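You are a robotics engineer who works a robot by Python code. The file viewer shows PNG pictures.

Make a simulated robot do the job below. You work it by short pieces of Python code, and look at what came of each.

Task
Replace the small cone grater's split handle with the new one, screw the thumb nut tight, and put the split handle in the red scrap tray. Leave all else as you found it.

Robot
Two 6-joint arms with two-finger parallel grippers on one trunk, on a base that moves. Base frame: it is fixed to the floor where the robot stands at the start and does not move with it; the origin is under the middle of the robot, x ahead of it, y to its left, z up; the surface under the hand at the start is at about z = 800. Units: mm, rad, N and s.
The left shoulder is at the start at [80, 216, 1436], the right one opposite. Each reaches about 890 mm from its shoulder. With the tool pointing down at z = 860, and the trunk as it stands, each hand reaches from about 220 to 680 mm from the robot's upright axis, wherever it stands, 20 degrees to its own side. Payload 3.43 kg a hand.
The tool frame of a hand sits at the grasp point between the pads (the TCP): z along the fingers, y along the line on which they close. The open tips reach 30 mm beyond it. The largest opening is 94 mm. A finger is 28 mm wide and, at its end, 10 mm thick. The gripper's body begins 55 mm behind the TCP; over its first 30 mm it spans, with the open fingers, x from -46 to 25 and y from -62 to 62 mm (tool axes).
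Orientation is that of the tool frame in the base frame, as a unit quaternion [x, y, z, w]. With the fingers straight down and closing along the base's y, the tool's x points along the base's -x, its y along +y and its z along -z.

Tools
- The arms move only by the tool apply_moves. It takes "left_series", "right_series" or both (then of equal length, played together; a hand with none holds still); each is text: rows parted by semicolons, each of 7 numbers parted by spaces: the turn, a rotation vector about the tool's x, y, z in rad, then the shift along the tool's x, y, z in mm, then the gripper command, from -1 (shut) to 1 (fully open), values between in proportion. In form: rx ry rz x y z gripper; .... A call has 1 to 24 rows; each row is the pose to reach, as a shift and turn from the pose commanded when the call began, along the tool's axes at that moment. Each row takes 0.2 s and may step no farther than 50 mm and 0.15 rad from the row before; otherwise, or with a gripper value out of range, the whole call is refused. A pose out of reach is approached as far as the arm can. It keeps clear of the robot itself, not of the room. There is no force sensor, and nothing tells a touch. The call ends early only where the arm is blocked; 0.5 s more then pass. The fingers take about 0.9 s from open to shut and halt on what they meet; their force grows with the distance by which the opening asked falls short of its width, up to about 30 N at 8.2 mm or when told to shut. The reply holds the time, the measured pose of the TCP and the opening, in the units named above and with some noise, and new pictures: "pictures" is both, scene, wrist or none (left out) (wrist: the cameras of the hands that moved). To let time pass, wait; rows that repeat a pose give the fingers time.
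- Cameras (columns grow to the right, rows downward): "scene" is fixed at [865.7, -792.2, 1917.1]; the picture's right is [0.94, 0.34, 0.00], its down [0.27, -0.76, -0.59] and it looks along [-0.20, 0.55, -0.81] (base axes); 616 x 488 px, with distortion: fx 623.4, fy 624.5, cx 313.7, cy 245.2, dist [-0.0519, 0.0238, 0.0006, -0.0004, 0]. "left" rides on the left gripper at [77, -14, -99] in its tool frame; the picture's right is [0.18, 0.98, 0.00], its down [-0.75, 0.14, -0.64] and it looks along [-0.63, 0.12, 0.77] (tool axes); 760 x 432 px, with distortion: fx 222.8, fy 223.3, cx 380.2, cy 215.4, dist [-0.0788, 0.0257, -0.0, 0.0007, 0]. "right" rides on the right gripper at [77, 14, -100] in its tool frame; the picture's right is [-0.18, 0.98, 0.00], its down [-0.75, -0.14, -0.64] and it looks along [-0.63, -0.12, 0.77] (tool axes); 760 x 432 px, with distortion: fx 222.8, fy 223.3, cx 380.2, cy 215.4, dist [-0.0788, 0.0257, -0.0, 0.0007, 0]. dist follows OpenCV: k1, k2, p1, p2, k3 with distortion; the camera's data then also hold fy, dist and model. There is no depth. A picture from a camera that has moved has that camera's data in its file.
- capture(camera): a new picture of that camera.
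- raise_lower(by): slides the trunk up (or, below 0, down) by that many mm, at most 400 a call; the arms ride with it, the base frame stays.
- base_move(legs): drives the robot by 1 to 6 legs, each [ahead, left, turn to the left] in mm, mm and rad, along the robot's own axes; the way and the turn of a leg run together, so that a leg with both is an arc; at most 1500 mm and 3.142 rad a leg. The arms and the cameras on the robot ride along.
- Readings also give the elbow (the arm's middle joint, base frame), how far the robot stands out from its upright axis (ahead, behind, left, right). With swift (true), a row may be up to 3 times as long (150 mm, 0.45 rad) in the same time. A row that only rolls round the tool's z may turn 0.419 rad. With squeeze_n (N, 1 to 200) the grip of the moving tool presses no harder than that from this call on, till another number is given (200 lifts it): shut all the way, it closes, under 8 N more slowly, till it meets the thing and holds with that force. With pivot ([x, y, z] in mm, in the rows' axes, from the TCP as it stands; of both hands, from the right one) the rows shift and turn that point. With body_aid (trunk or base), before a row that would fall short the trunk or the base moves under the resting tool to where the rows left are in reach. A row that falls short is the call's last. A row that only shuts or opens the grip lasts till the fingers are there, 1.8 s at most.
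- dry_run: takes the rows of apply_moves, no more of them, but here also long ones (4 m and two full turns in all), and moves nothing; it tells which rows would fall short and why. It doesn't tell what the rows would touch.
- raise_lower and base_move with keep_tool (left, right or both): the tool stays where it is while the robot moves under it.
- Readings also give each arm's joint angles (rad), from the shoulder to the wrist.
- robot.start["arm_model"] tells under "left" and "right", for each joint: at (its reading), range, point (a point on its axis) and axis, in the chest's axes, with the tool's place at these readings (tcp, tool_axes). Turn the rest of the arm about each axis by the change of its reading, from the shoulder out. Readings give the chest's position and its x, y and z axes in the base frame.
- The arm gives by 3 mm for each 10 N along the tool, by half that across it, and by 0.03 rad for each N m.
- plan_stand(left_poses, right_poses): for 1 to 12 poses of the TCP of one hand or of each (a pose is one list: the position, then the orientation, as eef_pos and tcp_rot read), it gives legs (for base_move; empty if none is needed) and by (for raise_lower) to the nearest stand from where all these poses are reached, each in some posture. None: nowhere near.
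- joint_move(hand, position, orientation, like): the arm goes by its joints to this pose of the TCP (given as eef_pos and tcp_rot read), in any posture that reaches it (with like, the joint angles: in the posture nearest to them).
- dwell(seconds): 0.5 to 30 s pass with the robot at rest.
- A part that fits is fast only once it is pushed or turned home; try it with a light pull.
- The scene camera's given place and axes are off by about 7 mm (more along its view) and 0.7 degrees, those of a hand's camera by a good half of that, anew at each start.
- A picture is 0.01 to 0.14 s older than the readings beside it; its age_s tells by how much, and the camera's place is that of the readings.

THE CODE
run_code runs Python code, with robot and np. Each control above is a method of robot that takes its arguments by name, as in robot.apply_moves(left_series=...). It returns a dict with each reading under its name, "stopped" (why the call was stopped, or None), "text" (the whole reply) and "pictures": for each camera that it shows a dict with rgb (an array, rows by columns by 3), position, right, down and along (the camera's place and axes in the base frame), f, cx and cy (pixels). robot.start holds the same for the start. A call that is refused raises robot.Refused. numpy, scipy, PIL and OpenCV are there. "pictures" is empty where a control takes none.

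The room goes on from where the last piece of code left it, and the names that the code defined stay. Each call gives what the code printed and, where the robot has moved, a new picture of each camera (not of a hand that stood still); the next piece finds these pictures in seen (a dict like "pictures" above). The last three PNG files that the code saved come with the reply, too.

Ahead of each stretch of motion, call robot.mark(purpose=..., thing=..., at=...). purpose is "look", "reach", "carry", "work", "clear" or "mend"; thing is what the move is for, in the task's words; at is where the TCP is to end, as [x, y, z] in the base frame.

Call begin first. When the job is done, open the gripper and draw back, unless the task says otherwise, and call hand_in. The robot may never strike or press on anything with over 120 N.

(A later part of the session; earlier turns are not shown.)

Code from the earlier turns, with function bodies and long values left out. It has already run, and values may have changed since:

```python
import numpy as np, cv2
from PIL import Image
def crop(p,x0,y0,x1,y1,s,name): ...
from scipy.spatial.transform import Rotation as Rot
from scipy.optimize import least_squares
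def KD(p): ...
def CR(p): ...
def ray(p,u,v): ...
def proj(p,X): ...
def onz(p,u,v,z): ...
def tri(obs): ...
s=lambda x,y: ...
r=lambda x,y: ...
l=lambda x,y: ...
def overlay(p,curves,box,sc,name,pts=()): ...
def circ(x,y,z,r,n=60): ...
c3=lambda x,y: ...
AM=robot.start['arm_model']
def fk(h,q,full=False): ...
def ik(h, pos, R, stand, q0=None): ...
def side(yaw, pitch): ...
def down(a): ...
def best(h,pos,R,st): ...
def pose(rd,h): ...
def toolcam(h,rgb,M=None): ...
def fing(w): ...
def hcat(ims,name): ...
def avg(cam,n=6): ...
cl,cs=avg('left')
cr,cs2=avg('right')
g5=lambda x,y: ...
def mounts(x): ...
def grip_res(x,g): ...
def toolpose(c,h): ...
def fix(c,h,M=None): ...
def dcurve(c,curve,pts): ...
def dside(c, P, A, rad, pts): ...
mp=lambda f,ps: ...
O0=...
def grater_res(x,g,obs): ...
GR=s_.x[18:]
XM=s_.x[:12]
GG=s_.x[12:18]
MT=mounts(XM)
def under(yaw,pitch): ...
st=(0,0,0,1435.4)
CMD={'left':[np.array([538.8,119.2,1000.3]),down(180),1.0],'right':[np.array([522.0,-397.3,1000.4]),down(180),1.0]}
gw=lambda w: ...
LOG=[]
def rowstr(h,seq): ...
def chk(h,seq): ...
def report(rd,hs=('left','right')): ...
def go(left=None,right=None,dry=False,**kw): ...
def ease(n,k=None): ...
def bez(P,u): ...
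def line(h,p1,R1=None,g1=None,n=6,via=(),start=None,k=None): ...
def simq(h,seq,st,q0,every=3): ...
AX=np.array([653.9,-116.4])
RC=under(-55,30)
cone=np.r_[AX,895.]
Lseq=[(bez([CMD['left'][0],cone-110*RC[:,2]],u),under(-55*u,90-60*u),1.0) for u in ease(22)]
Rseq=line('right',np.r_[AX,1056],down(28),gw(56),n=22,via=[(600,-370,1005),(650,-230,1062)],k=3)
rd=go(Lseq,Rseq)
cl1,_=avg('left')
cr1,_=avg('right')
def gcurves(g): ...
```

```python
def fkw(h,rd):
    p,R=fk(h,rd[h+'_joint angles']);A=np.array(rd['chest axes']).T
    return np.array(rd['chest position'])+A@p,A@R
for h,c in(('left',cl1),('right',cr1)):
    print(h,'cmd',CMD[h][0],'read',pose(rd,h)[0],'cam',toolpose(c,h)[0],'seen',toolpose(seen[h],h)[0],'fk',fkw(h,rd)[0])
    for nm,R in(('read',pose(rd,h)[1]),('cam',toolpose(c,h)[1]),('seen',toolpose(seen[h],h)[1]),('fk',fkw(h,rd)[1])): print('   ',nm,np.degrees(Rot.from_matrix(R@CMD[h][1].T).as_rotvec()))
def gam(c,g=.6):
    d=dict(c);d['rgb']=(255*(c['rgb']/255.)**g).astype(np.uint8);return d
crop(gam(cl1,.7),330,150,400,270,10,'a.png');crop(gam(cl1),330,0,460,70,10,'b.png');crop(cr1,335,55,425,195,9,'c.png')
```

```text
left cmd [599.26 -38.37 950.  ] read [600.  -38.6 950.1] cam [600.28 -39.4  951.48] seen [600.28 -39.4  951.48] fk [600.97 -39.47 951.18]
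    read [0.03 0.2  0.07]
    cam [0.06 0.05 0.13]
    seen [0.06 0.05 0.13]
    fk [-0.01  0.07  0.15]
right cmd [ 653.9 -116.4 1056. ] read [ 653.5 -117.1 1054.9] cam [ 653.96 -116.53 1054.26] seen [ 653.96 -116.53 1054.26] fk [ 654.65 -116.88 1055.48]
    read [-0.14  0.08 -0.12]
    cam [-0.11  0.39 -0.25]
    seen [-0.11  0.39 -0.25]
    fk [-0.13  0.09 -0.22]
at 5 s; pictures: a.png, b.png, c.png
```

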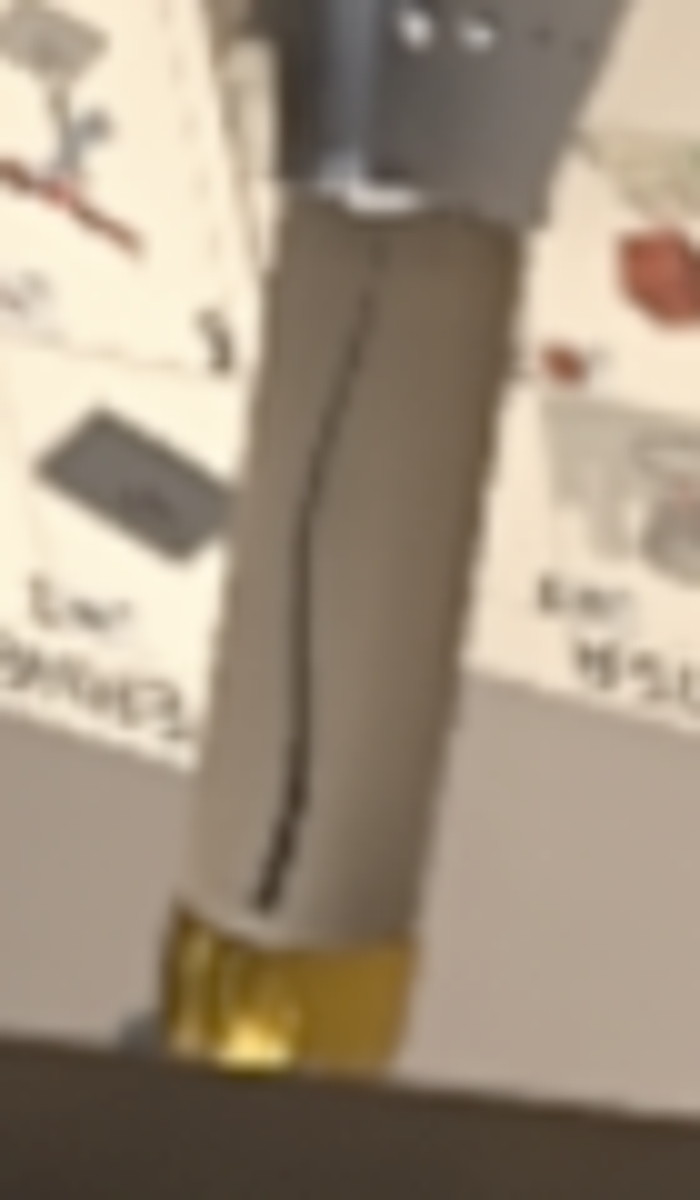

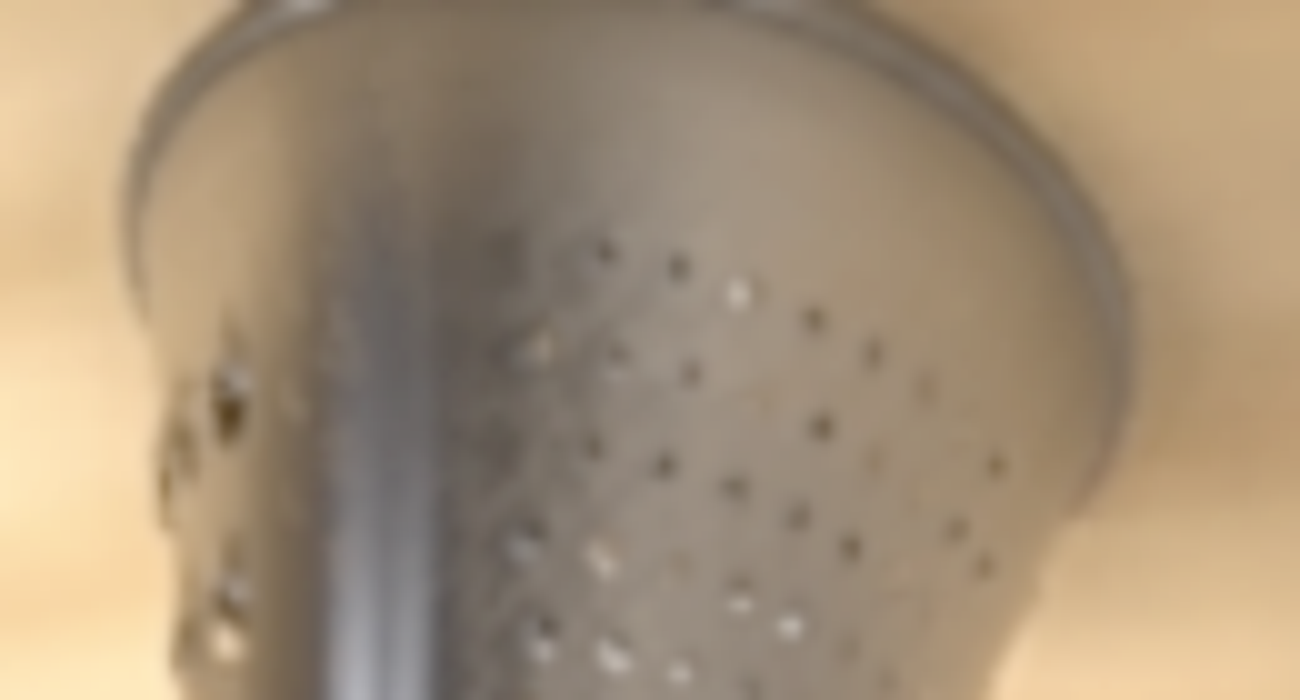

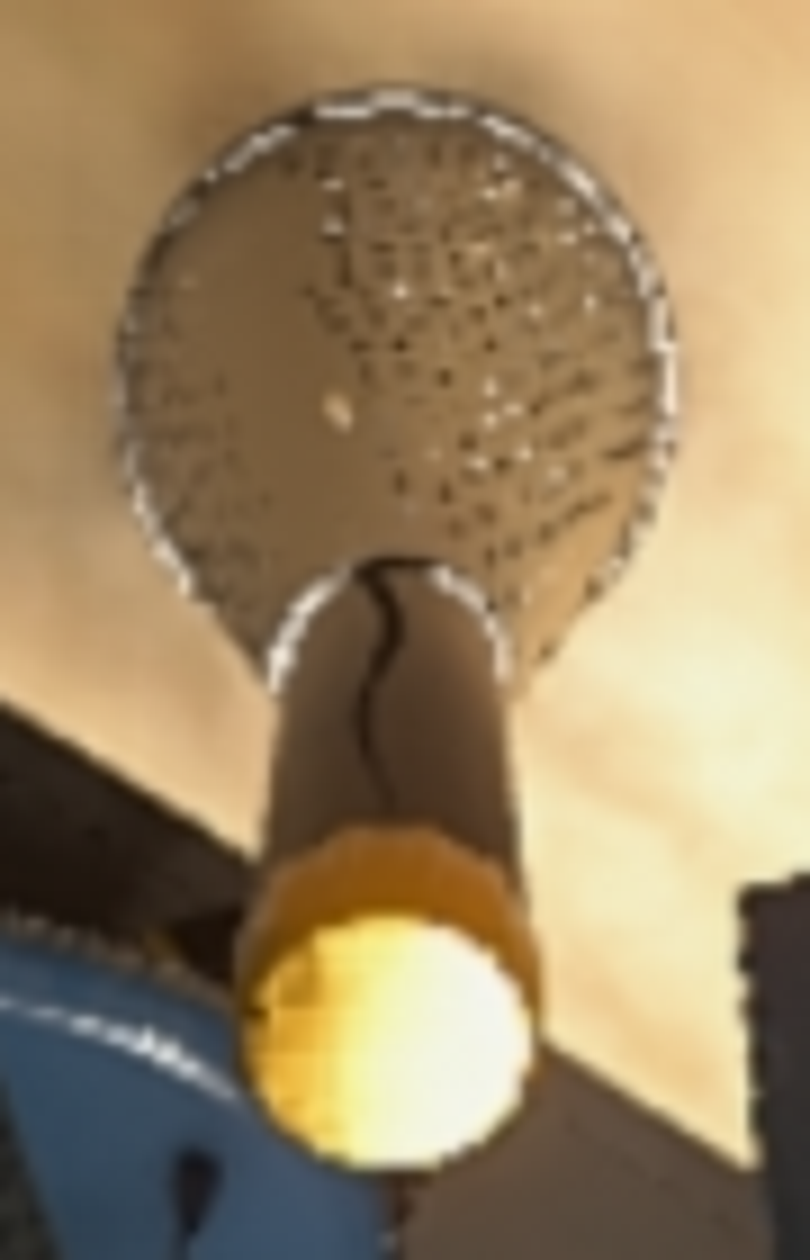

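```python
def view(h,c,rd):
    # best tool pose for a picture: mean of reading, camera pose and command (free air)
    p1,R1=pose(rd,h);p2,R2=toolpose(c,h)
    return dict(h=h,c=c,p=(p1*1.5+p2+CMD[h][0])/3.5,R=Rot.from_matrix([R1,R2,CMD[h][1]]).mean([1.5,1,1]).as_matrix())
def vcam(V,M=None,d=None):
    p,R=V['p'],V['R']
    if d is not None: p=p+d[:3];R=Rot.from_rotvec(d[3:]).as_matrix()@R
    t,Rc=(M or MT)[V['h']];Rw=R@Rc
    c=dict(V['c']);c.update(position=p+R@t,right=Rw[:,0],down=Rw[:,1],along=Rw[:,2]);return c
def px(x0,y0,sc): return lambda x,y:(x0+x/sc-.5,y0+y/sc-.5)
V0r=dict(h='right',c=cr,p=np.array([522.3,-397.3,1000.6]),R=down(180));V0l=dict(h='left',c=cl,p=np.array([538.7,119.4,1000.5]),R=down(180))
V1l=view('left',cl1,rd);V1r=view('right',cr1,rd)
a_,b_,c_=px(330,150,10),px(330,0,10),px(335,55,9)
OB=[(V0r,O0[0][2]),(V0l,O0[1][2]),
 (V1l,dict(base=mp(b_,[(120,210),(135,130),(215,25),(135,300),(960,70),(1080,185),(1137,330),(1115,450)]),collar=mp(a_,[(278,182),(410,212),(545,228)]),nb=mp(a_,[(178,903),(230,935),(300,950),(370,945),(418,932)]),hs=mp(a_,[(282,230),(243,480),(192,830),(525,270),(480,530),(428,870)]))),
 (V1r,dict(base=mp(c_,[(400,84),(250,128),(140,260),(112,390),(140,525),(550,135),(650,260),(682,380),(650,530)]),nb=mp(c_,[(395,825),(300,855),(248,915),(480,855),(528,920)]),nt=mp(c_,[(395,915),(290,950),(246,1040),(290,1135),(395,1170),(495,1130),(534,1045),(495,950)]),hs=mp(c_,[(275,720),(264,830),(510,720),(523,860)])))]
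def gres(x,g,dv,obs):
    M=mounts(x);gx,gy,zb,rb,zc,rc,znb,znt,rn,rh,rt=g;out=[]
    for i,(V,o) in enumerate(obs):
        cf=vcam(V,M,dv[6*i:6*i+6]);sg=1.0 if i<2 else .5
        for k,(z,rr) in dict(base=(zb,rb),collar=(zc,rc),nb=(znb,rn),nt=(znt,rt)).items():
            if k in o: out.append(dcurve(cf,circ(gx,gy,z,rr,90),o[k])/(sg*(1.5 if k=='collar' else 1)))
        if 'hs' in o: out.append(dside(cf,np.array([gx,gy,950]),np.array([0,0,1.]),rh,o['hs'])/sg)
    out.append(dv/np.tile([.4]*3+[.0015]*3,len(obs)));return np.concatenate(out)
s_=least_squares(lambda v:np.r_[grip_res(v[:12],v[12:18]),gres(v[:12],v[18:29],v[29:],OB)],np.r_[XM,GG,GR,11.5,np.zeros(24)],loss='soft_l1',x_scale=np.r_[np.tile([1]*3+[.003]*3,2),np.ones(17),np.tile([1]*3+[.003]*3,4)],max_nfev=40)
print(s_.x[:3],np.degrees(s_.x[3:6]),s_.x[6:9],np.degrees(s_.x[9:12]),s_.x[12:18]);print(s_.x[18:29]);print(np.sqrt(np.diag(np.linalg.inv(s_.jac.T@s_.jac)))[18:29]);print(np.abs(s_.fun).max(),s_.fun.std());print(s_.x[29:].reshape(4,6)*[1,1,1,57,57,57])
XM=s_.x[:12];GG=s_.x[12:18];MT=mounts(XM);GR=s_.x[18:28];DV=s_.x[29:]
overlay(vcam(V1l,d=DV[12:18]),gcurves(GR),(280,0,480,300),4,'a.png')
overlay(vcam(V1r,d=DV[18:24]),gcurves(GR),(280,60,480,280),5,'b.png');
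```

```text
[0.33 2.67 0.28] [ 0.05 -0.17  0.14] [ 1.17  1.75 -4.81] [-0.09 -0.66 -0.17] [ 24.17 -63.37  21.04  38.34  13.22  29.33]
[ 653.21 -117.58  802.4    46.43  926.84   13.69  998.91 1014.35   12.47   12.22   11.68]
[0.4  0.43 0.84 0.24 0.81 0.59 0.8  0.81 0.21 0.18 0.15]
3.369621297205255 0.6909424882024567
[[-0.01  0.09  0.06  0.02 -0.02  0.01]
 [-0.08 -0.45  0.29 -0.08 -0.06 -0.05]
 [ 0.03  0.78 -0.14 -0.01  0.11  0.02]
 [ 0.07 -0.16 -0.18  0.02 -0.   -0.  ]]
at 5 s; pictures: a.png, b.png
```

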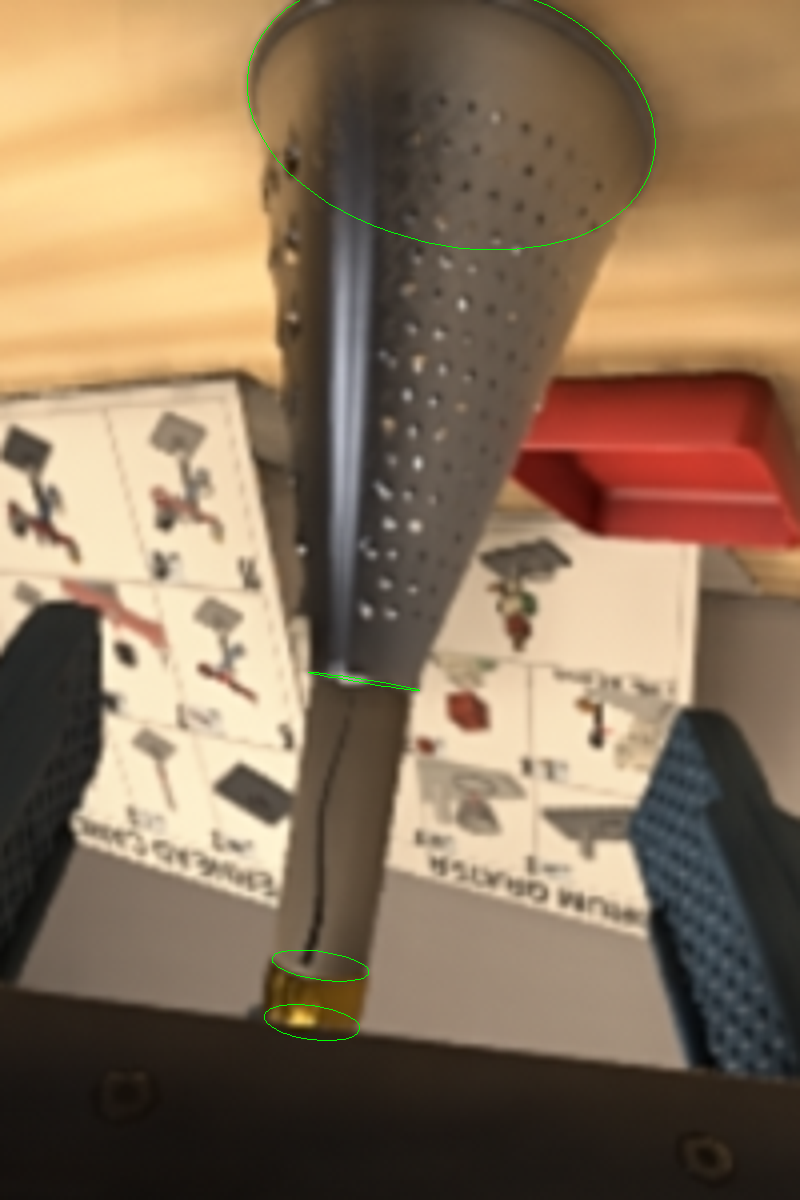

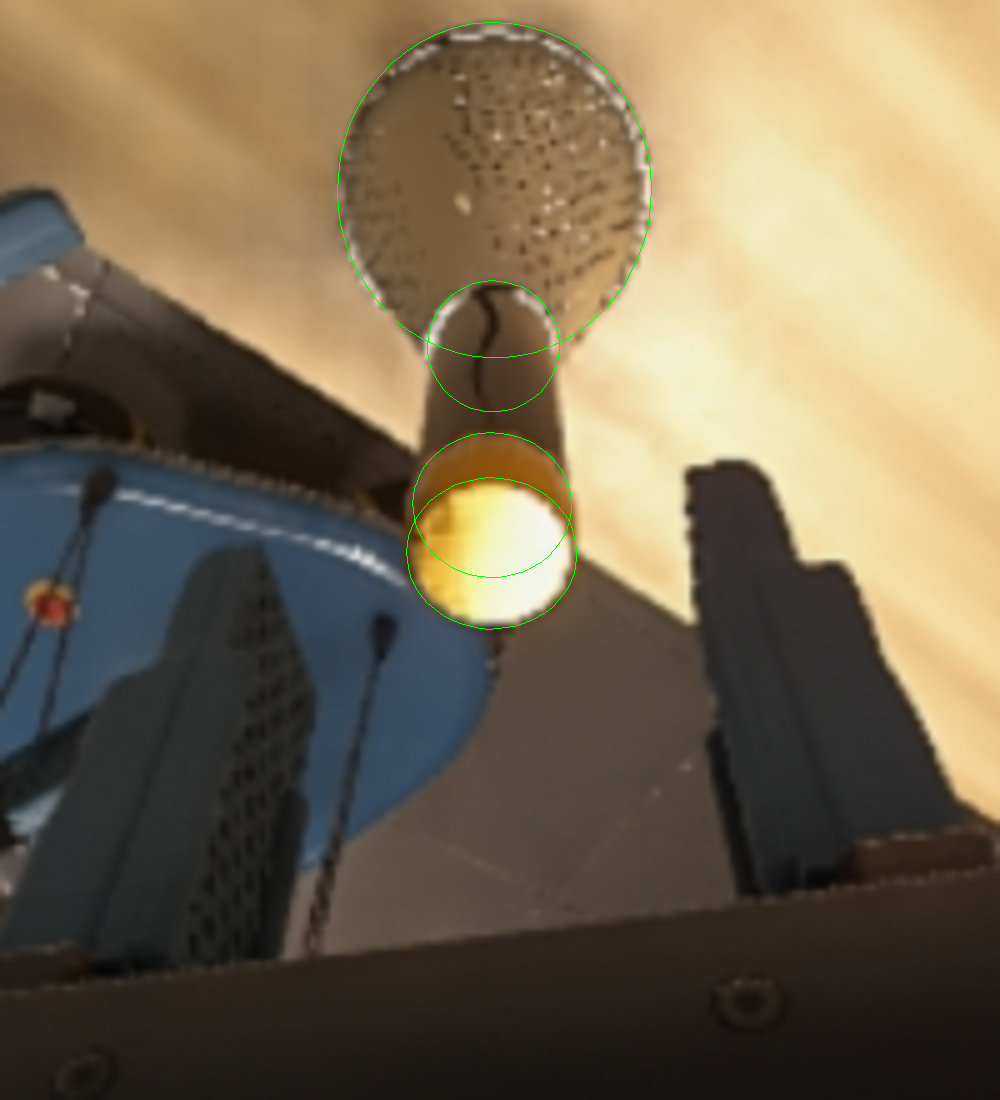

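```python
AX=np.array([653.2,-117.6])
OFF={'left':np.array([.5,-.2,.4]),'right':np.array([-.2,-.4,-.9])}
cone=np.r_[AX,897.]
Lseq=line('left',cone-OFF['left'],g1=gw(76),n=7)
Rseq=line('right',np.r_[AX,1031.5]-OFF['right'],g1=gw(42),n=7)
robot.mark(purpose='reach',thing='cone grater (left hand) and thumb nut (right hand)',at=[653.2,-117.6,1031.5])
rd=go(Lseq,Rseq)
if rd['stopped'] is None:
    rd=go(left=[(*CMD['left'][:2],-1)])
cr2,_=avg('right');V2r=view('right',cr2,rd)
overlay(vcam(V2r),gcurves(GR),(280,60,480,280),5,'b.png');
```

```text
t 7.4 stopped None chest [1.3, -0.2, 1435.4]
  left [ 651.  -116.4  897.5] err [-1.7  1.   0.9] rot err deg [-0.25  0.13  0.25] w 75.9 q [-0.379, 0.552, 0.0, 0.656, 1.157, -0.548, -1.408]
  right [ 653.4 -117.9 1031.4] err [-0.  -0.7 -1. ] rot err deg [-0.14  0.08 -0.12] w 42.4 q [-0.169, 0.719, 0.0, 1.121, -0.002, -1.843, 2.824]
t 8.9 stopped None chest [1.6, -0.2, 1435.4]
  left [ 650.9 -116.9  897.8] err [-1.8  0.5  1.2] rot err deg [0.03 0.2  0.07] w 50.6 q [-0.38, 0.552, 0.0, 0.665, 1.136, -0.55, -1.389]
  right [ 653.8 -117.8 1030.4] err [ 0.4 -0.6 -2. ] rot err deg [-0.17  0.19 -0.12] w 42.4 q [-0.169, 0.717, 0.0, 1.124, -0.002, -1.845, 2.826]
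at 9 s; pictures: scene, right, left, b.png
```

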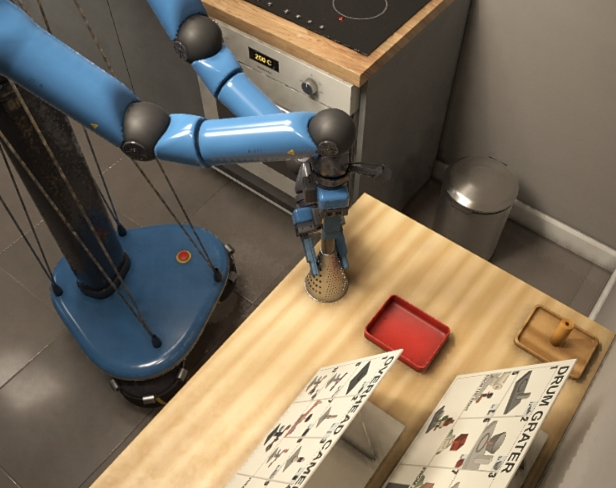

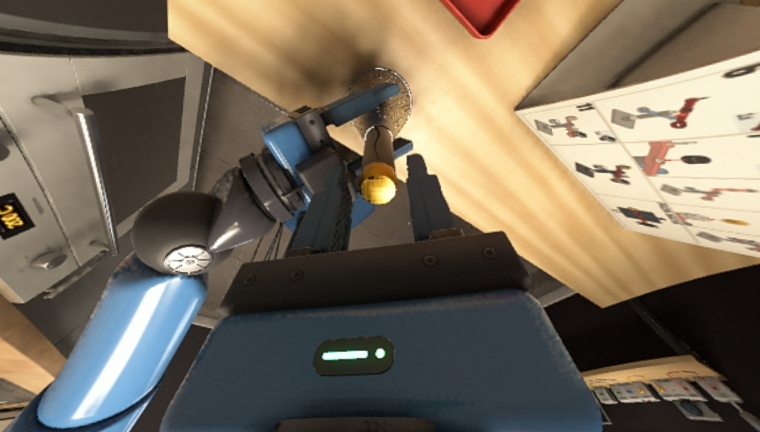

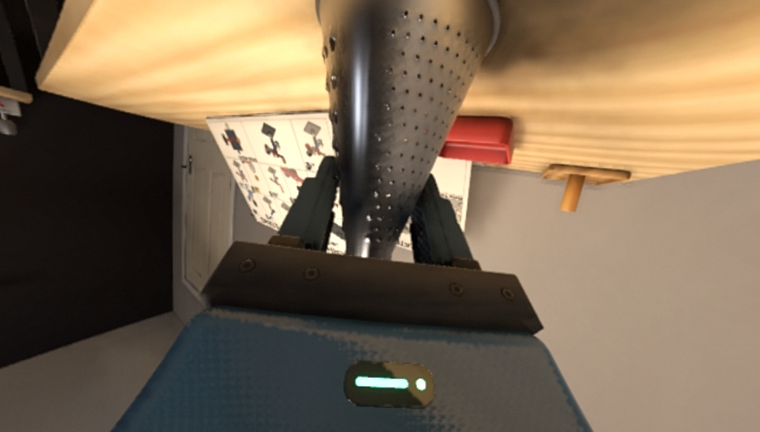

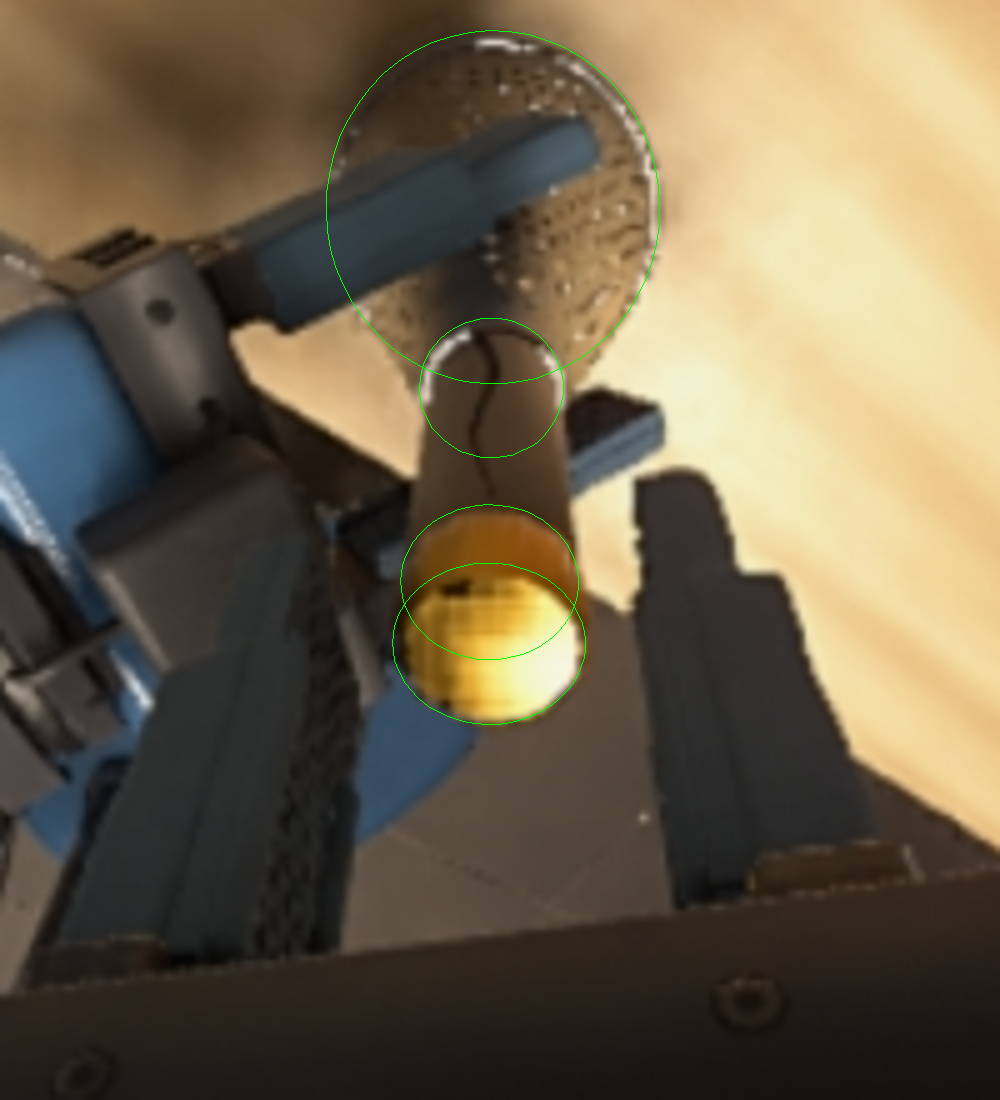

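```python
AX=np.array([652.4,-118.2])
pR=CMD['right'][0]+[-1.1,-.4,.3]
robot.mark(purpose='reach',thing='thumb nut',at=[652.4,-118.2,1031.5])
rd=go(right=[(pR,CMD['right'][1],-1)]*5)
cr3,_=avg('right',3);cl3,_=avg('left',3)
ANG=28.
def roll(a0,a1,p0,p1,g0,g1,n,k=2):
    return [(np.array(p0)+(np.array(p1)-p0)*u,down(a0+(a1-a0)*u),g0+(g1-g0)*u) for u in ease(n,k)]
if 20<rd['right_gripper_width']<28:
    robot.mark(purpose='work',thing='thumb nut',at=[652.4,-118.2,1031.5])
    rd=go(right=roll(28,73,pR,pR,-1,-1,4,1));ANG=73.
    cr4,_=avg('right',3);cl4,_=avg('left',3)
    def cimg(c,box,sc,g=.8): return Image.fromarray(gam(c,g)['rgb']).crop(box).resize((int((box[2]-box[0])*sc),int((box[3]-box[1])*sc)),Image.BICUBIC)
    hcat([cimg(cr3,(320,60,440,240),5),cimg(cr4,(320,60,440,240),5)],'a.png')
    hcat([cimg(cl3,(300,0,520,270),3),cimg(cl4,(300,0,520,270),3)],'b.png')
```

```text
t 10.0 stopped None chest [1.5, -0.2, 1435.4]
  left [ 653.3 -117.2  897.1] err [0.6 0.2 0.5] rot err deg [0.1  0.24 0.25] w 50.6 q [-0.38, 0.553, 0.0, 0.661, 1.138, -0.55, -1.389]
  right [ 653.9 -118.4 1030.9] err [ 1.6 -0.8 -1.8] rot err deg [ 0.14 -0.08 -0.34] w 25.6 q [-0.169, 0.71, 0.0, 1.136, 0.0, -1.845, 2.824]
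t 12.1 stopped None chest [1.5, -0.2, 1435.4]
  left [ 653.1 -117.5  897.6] err [ 0.4 -0.1  1. ] rot err deg [ 0.06  0.01 -0.13] w 50.6 q [-0.38, 0.55, 0.0, 0.668, 1.134, -0.55, -1.388]
  right [ 654.  -118.7 1031.3] err [ 1.7 -1.1 -1.4] rot err deg [0.09 0.07 0.17] w 25.5 q [-0.168, 0.714, 0.0, 1.134, 0.0, -1.847, 2.033]
at 12 s; pictures: scene, right, a.png, b.png
```

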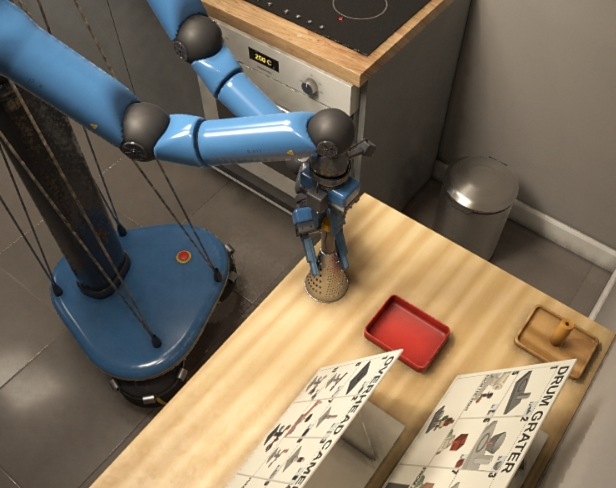

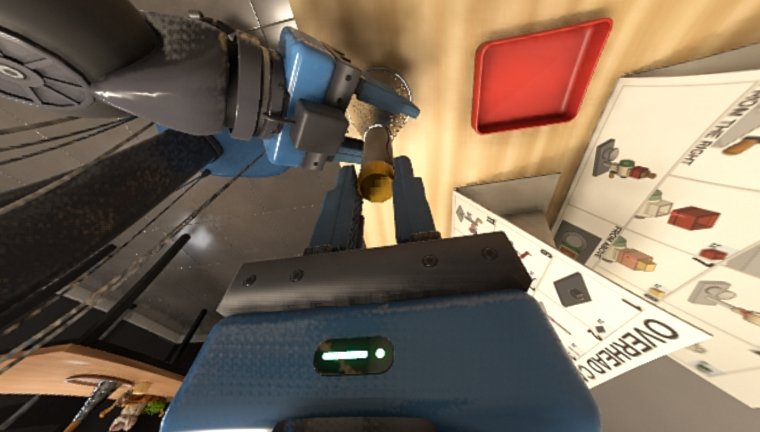

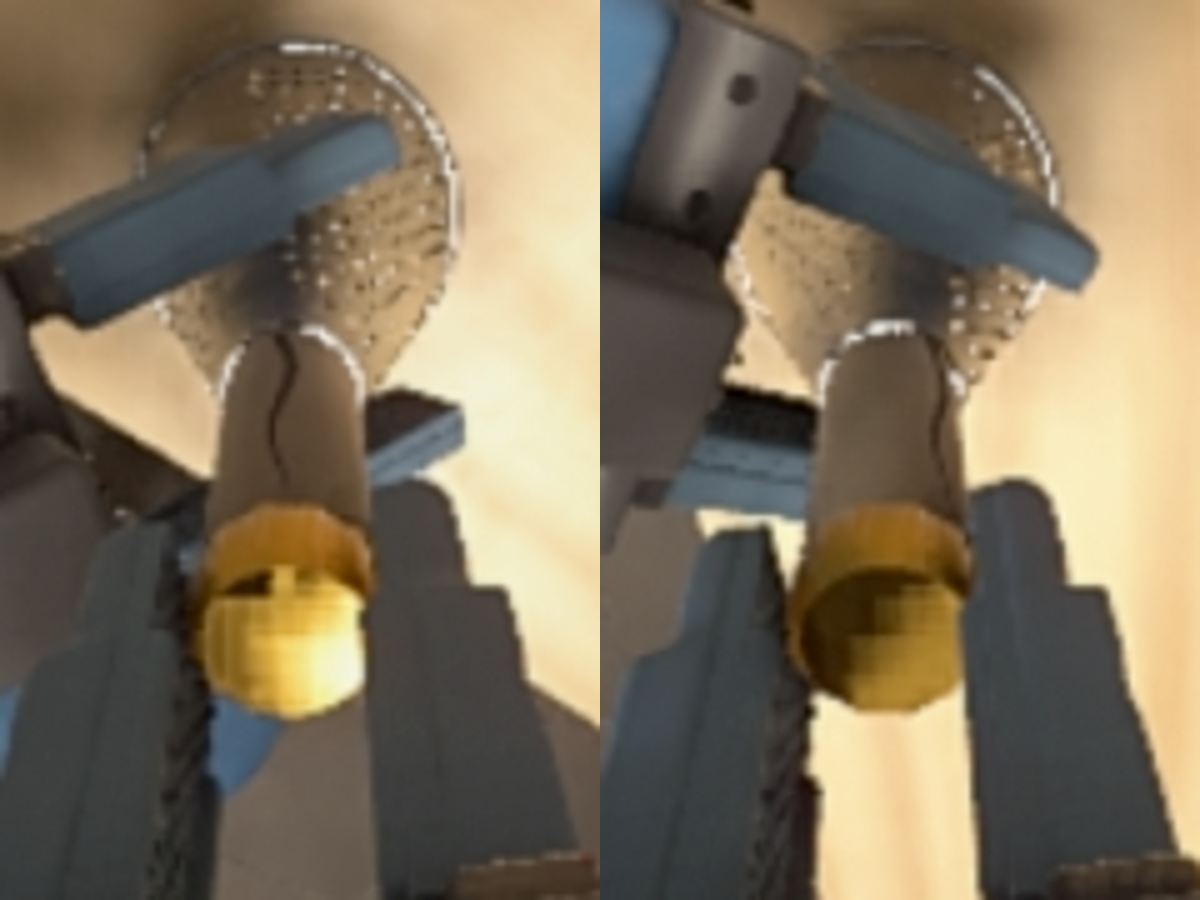

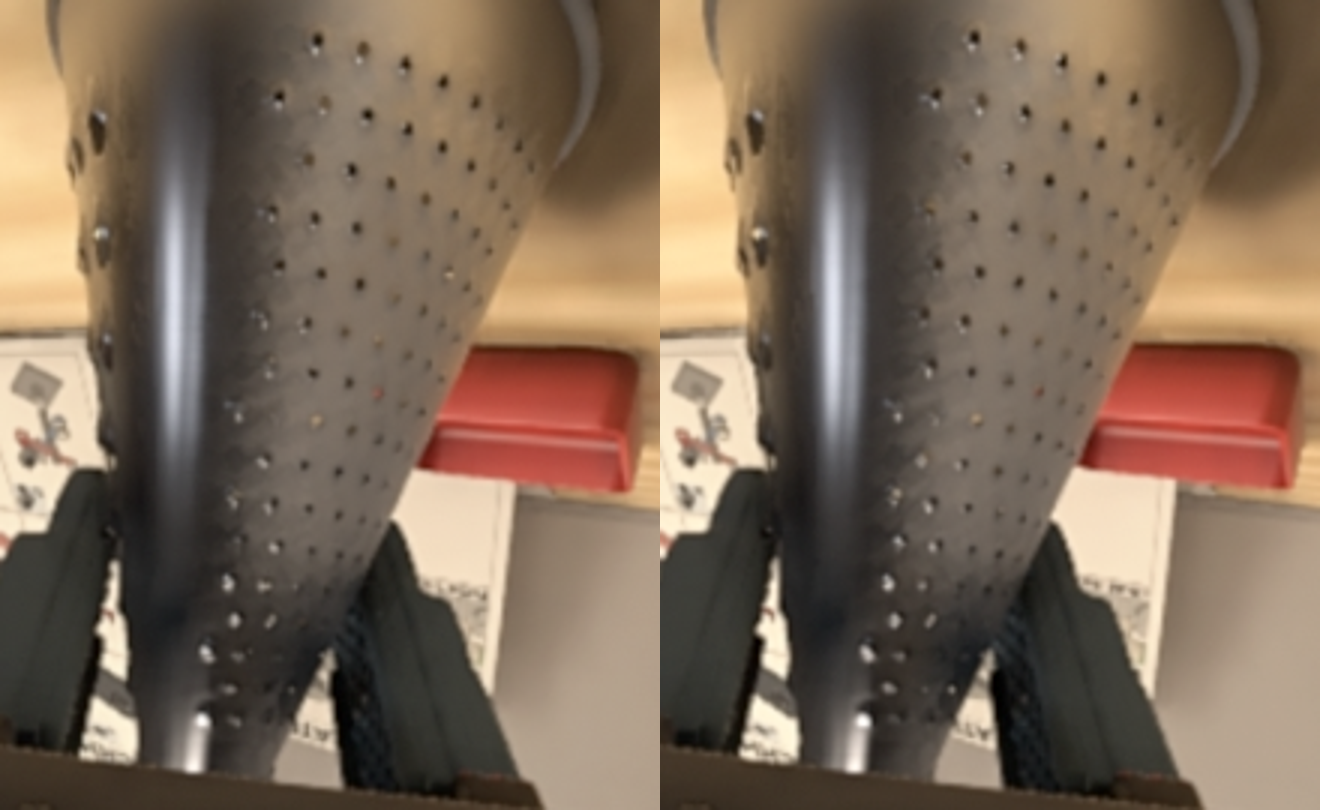

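```python
def fks(rd,h):
    p,R=fk(h,rd[h+'_joint angles']);A=np.array(rd['chest axes']).T
    return np.array(rd['chest position'])+A@p
for q in LOG: print('L',fks(q,'left'),'R',fks(q,'right'))
rd=go(right=roll(73,353,pR,pR,-1,-1,14,1));ANG=353.
print('L',fks(rd,'left'),'R',fks(rd,'right'))
cr5,_=avg('right',4);cl5,_=avg('left',3)
hcat([cimg(cr4,(340,110,420,220),8),cimg(cr5,(340,110,420,220),8)],'a.png')
hcat([cimg(cl4,(300,0,520,270),3),cimg(cl5,(300,0,520,270),3)],'b.png')
```

```text
L [600.97 -39.47 951.18] R [ 654.65 -116.88 1055.48]
L [ 652.05 -117.24  896.83] R [ 654.53 -118.21 1031.01]
L [ 653.37 -117.66  898.68] R [ 654.05 -118.29 1030.72]
L [ 652.87 -117.6   897.78] R [ 652.93 -118.07 1030.44]
L [ 652.93 -117.43  898.48] R [ 653.84 -118.52 1032.13]
t 15.2 stopped None chest [1.5, -0.1, 1435.4]
  left [ 653.  -119.   897.9] err [ 0.3 -1.6  1.3] rot err deg [ 0.09  0.18 -0.02] w 50.6 q [-0.38, 0.55, 0.0, 0.668, 1.133, -0.55, -1.386]
  right [ 651.9 -118.  1032.3] err [-0.4 -0.4 -0.4] rot err deg [-0.13 -0.22  0.  ] w 25.5 q [-0.169, 0.71, 0.0, 1.141, -0.002, -1.848, -2.852]
L [ 652.92 -117.33  898.4 ] R [ 653.2  -118.38 1032.03]
at 15 s; pictures: scene, right, a.png, b.png
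```

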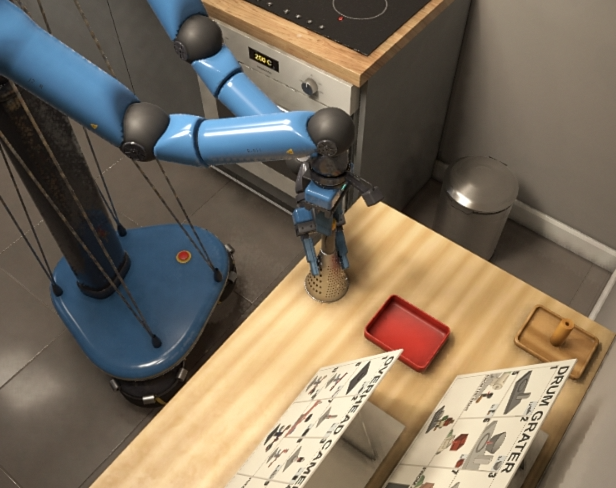

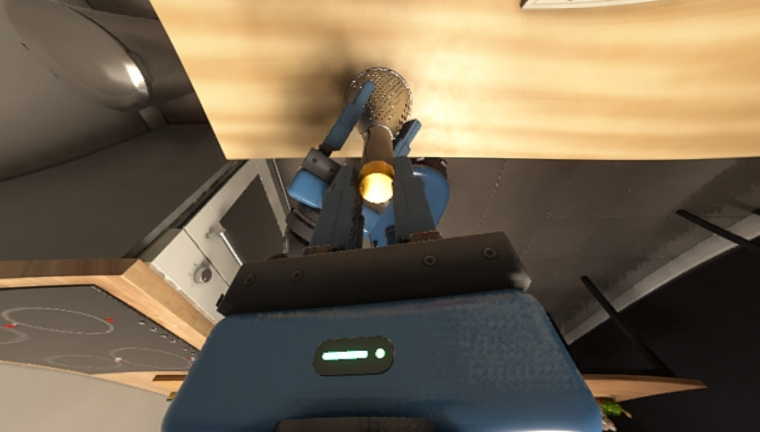

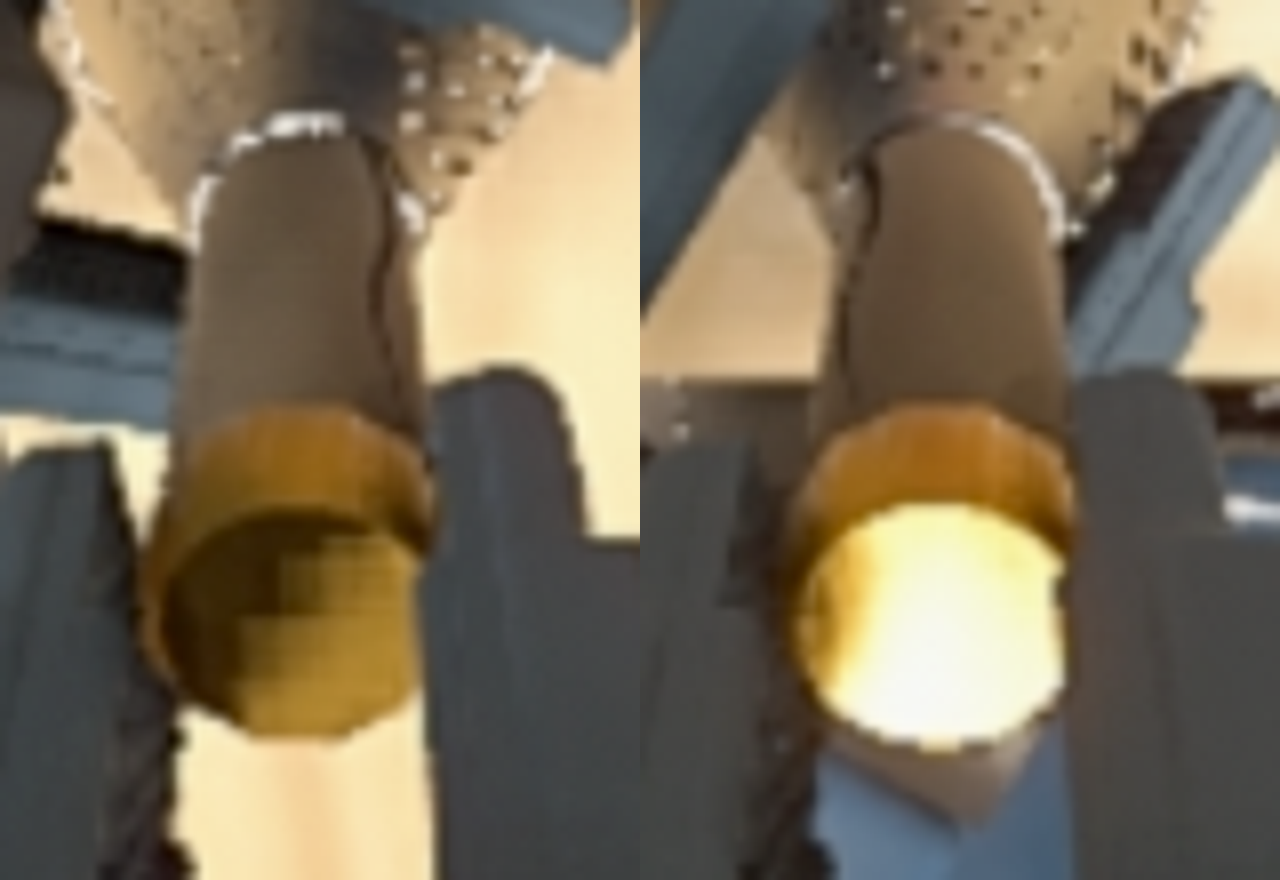

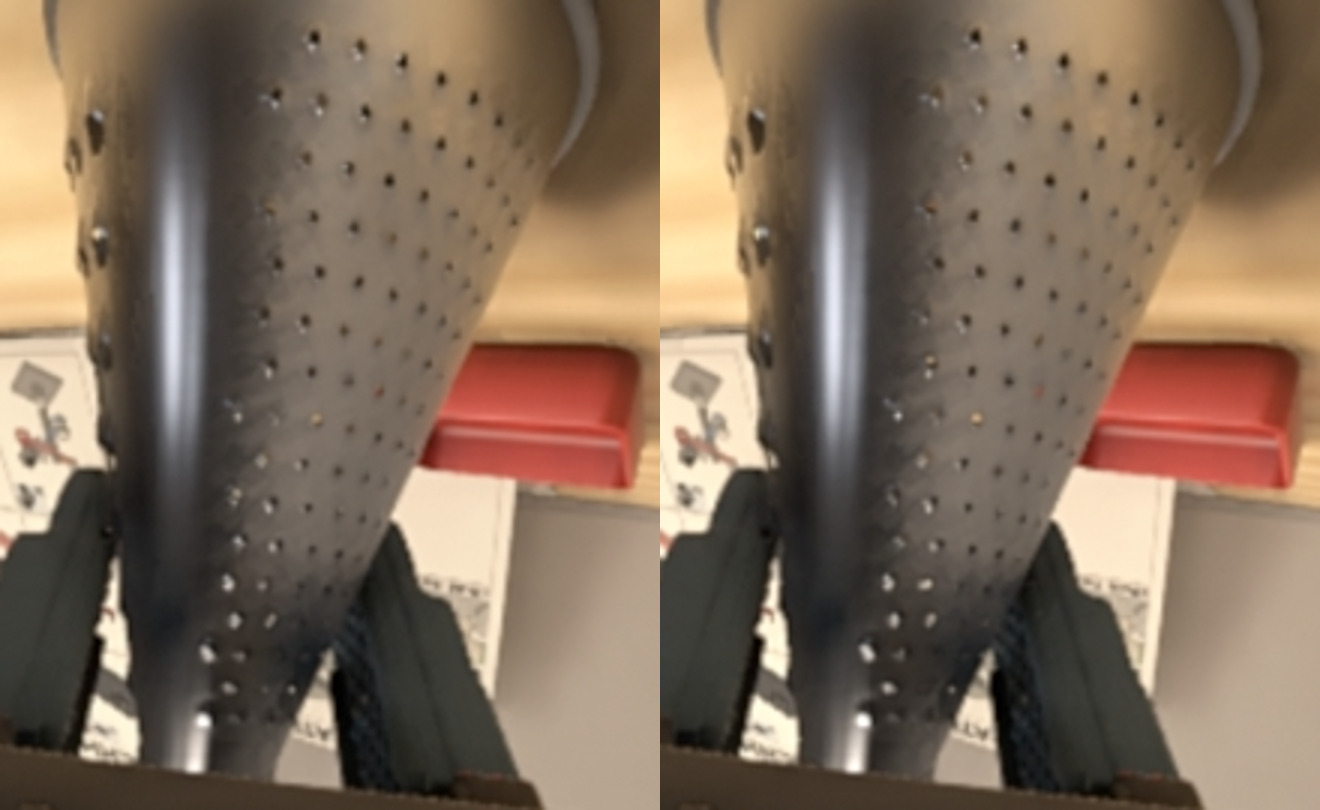

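```python
def pull(dz=4.):
    p=CMD['right'][0]+[0,0,dz]
    rd=go(right=line('right',p,n=2,k=1))
    print('L',fks(rd,'left'),'R',fks(rd,'right'));return rd
rd=pull(4.5)
cr6,_=avg('right',4);cl6,_=avg('left',3)
hcat([cimg(cr5,(340,60,420,220),7),cimg(cr6,(340,60,420,220),7)],'a.png')
hcat([cimg(cl5,(300,0,520,270),3),cimg(cl6,(300,0,520,270),3)],'b.png')
```

```text
t 16.0 stopped None chest [1.4, -0.2, 1435.4]
  left [ 652.3 -118.5  902.4] err [-0.4 -1.1  5.8] rot err deg [-0.02 -0.23  0.02] w 50.6 q [-0.38, 0.546, 0.0, 0.679, 1.131, -0.552, -1.384]
  right [ 651.4 -118.3 1034.5] err [-0.9 -0.7 -2.7] rot err deg [-0.14 -0.34 -0.11] w 25.5 q [-0.171, 0.71, 0.0, 1.15, -0.003, -1.855, -2.85]
L [ 653.01 -117.68  900.37] R [ 652.91 -117.5  1034.92]
at 16 s; pictures: scene, a.png, b.png
```

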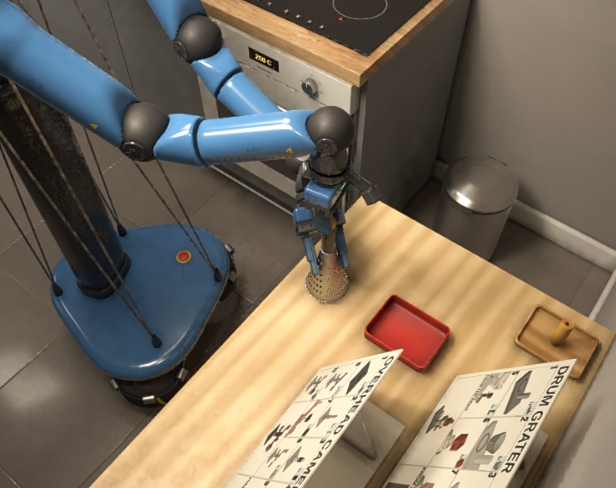

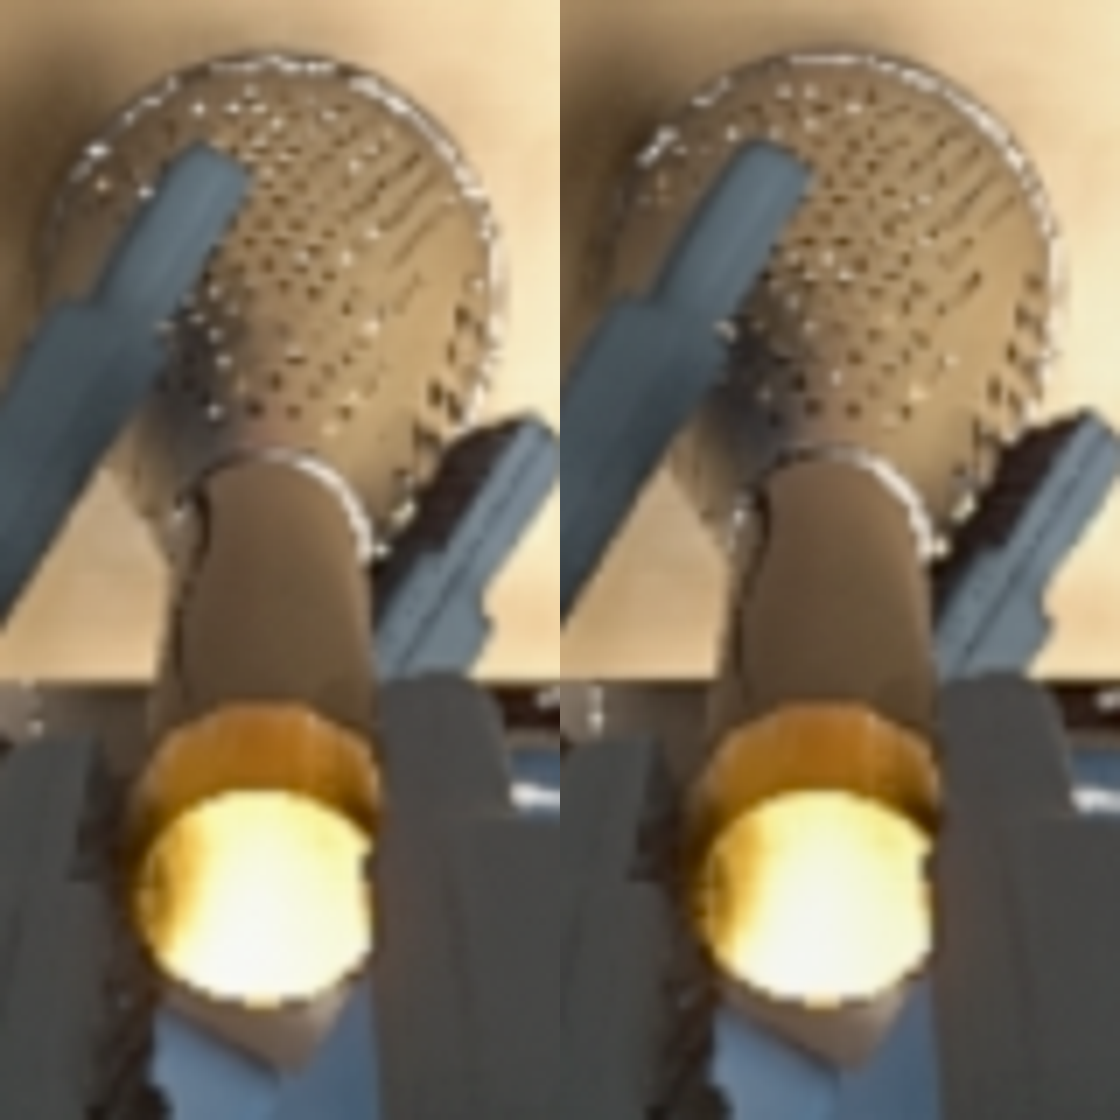

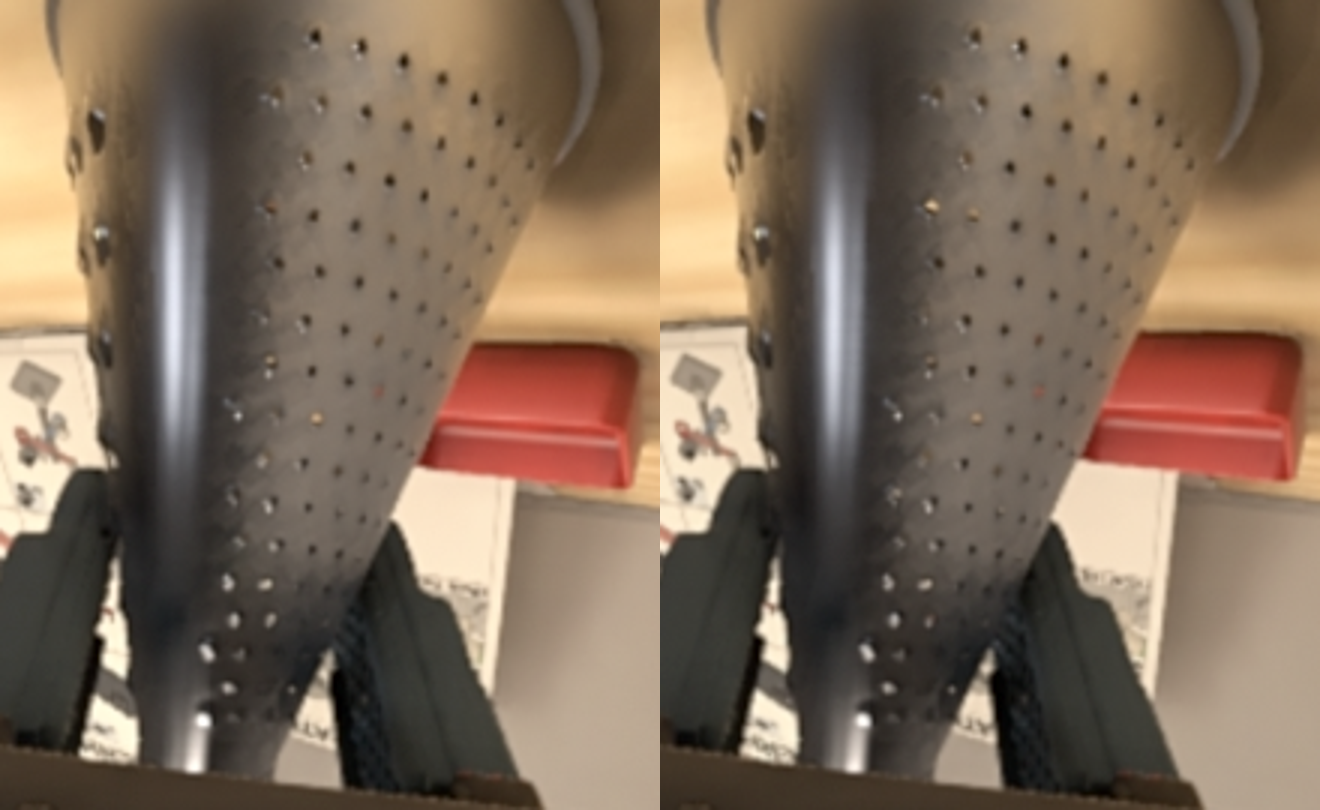

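```python
def regrip(a0,a1,p,n=15):
    seq=[]
    if np.linalg.norm(CMD['right'][0]-p)>.05: seq.append((p,down(a0),-1))
    seq+=[(p,down(a0),gw(40))]+roll(a0,a1,p,p,gw(40),gw(40),n,1)+[(p,down(a1),-1)]
    return go(right=seq)
robot.mark(purpose='work',thing='thumb nut',at=[652.4,-118.2,1033])
pR=pR+[0,0,1.3]
rd=regrip(353,23,pR);print('L',fks(rd,'left'),'R',fks(rd,'right'))
cr7,_=avg('right',4);cl7,_=avg('left',3)
if rd['stopped'] is None and 22<rd['right_gripper_width']<28:
    rd=go(right=roll(23,353,pR,pR,-1,-1,16,1));print('L',fks(rd,'left'),'R',fks(rd,'right'))
    cr8,_=avg('right',4);cl8,_=avg('left',3)
    hcat([cimg(cr5,(340,60,420,220),7),cimg(cr7,(340,60,420,220),7),cimg(cr8,(340,60,420,220),7)],'a.png')
    hcat([cimg(cl5,(300,0,520,270),3),cimg(cl8,(300,0,520,270),3)],'b.png')
```

```text
t 20.9 stopped None chest [1.5, -0.2, 1435.4]
  left [ 652.3 -117.6  898.3] err [-0.4 -0.2  1.7] rot err deg [0.04 0.09 0.01] w 50.6 q [-0.38, 0.552, 0.0, 0.66, 1.148, -0.548, -1.401]
  right [ 651.6 -118.3 1034. ] err [-0.7 -0.7  0. ] rot err deg [0.18 0.27 0.07] w 25.4 q [-0.168, 0.717, 0.0, 1.134, 0.002, -1.857, 2.908]
L [ 652.65 -117.65  897.67] R [ 653.02 -118.24 1033.88]
t 24.5 stopped None chest [1.3, -0.1, 1435.5]
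  left [ 652.2 -117.5  898.2] err [-0.5 -0.1  1.6] rot err deg [0.04 0.09 0.01] w 50.6 q [-0.38, 0.553, 0.0, 0.66, 1.147, -0.546, -1.4]
  right [ 651.5 -118.4 1034.7] err [-0.8 -0.8  0.7] rot err deg [0.01 0.11 0.  ] w 25.4 q [-0.169, 0.716, 0.0, 1.141, 0.0, -1.857, -2.85]
L [ 653.39 -117.54  898.53] R [ 653.57 -117.9  1035.74]
at 25 s; pictures: scene, left, a.png, b.png
```

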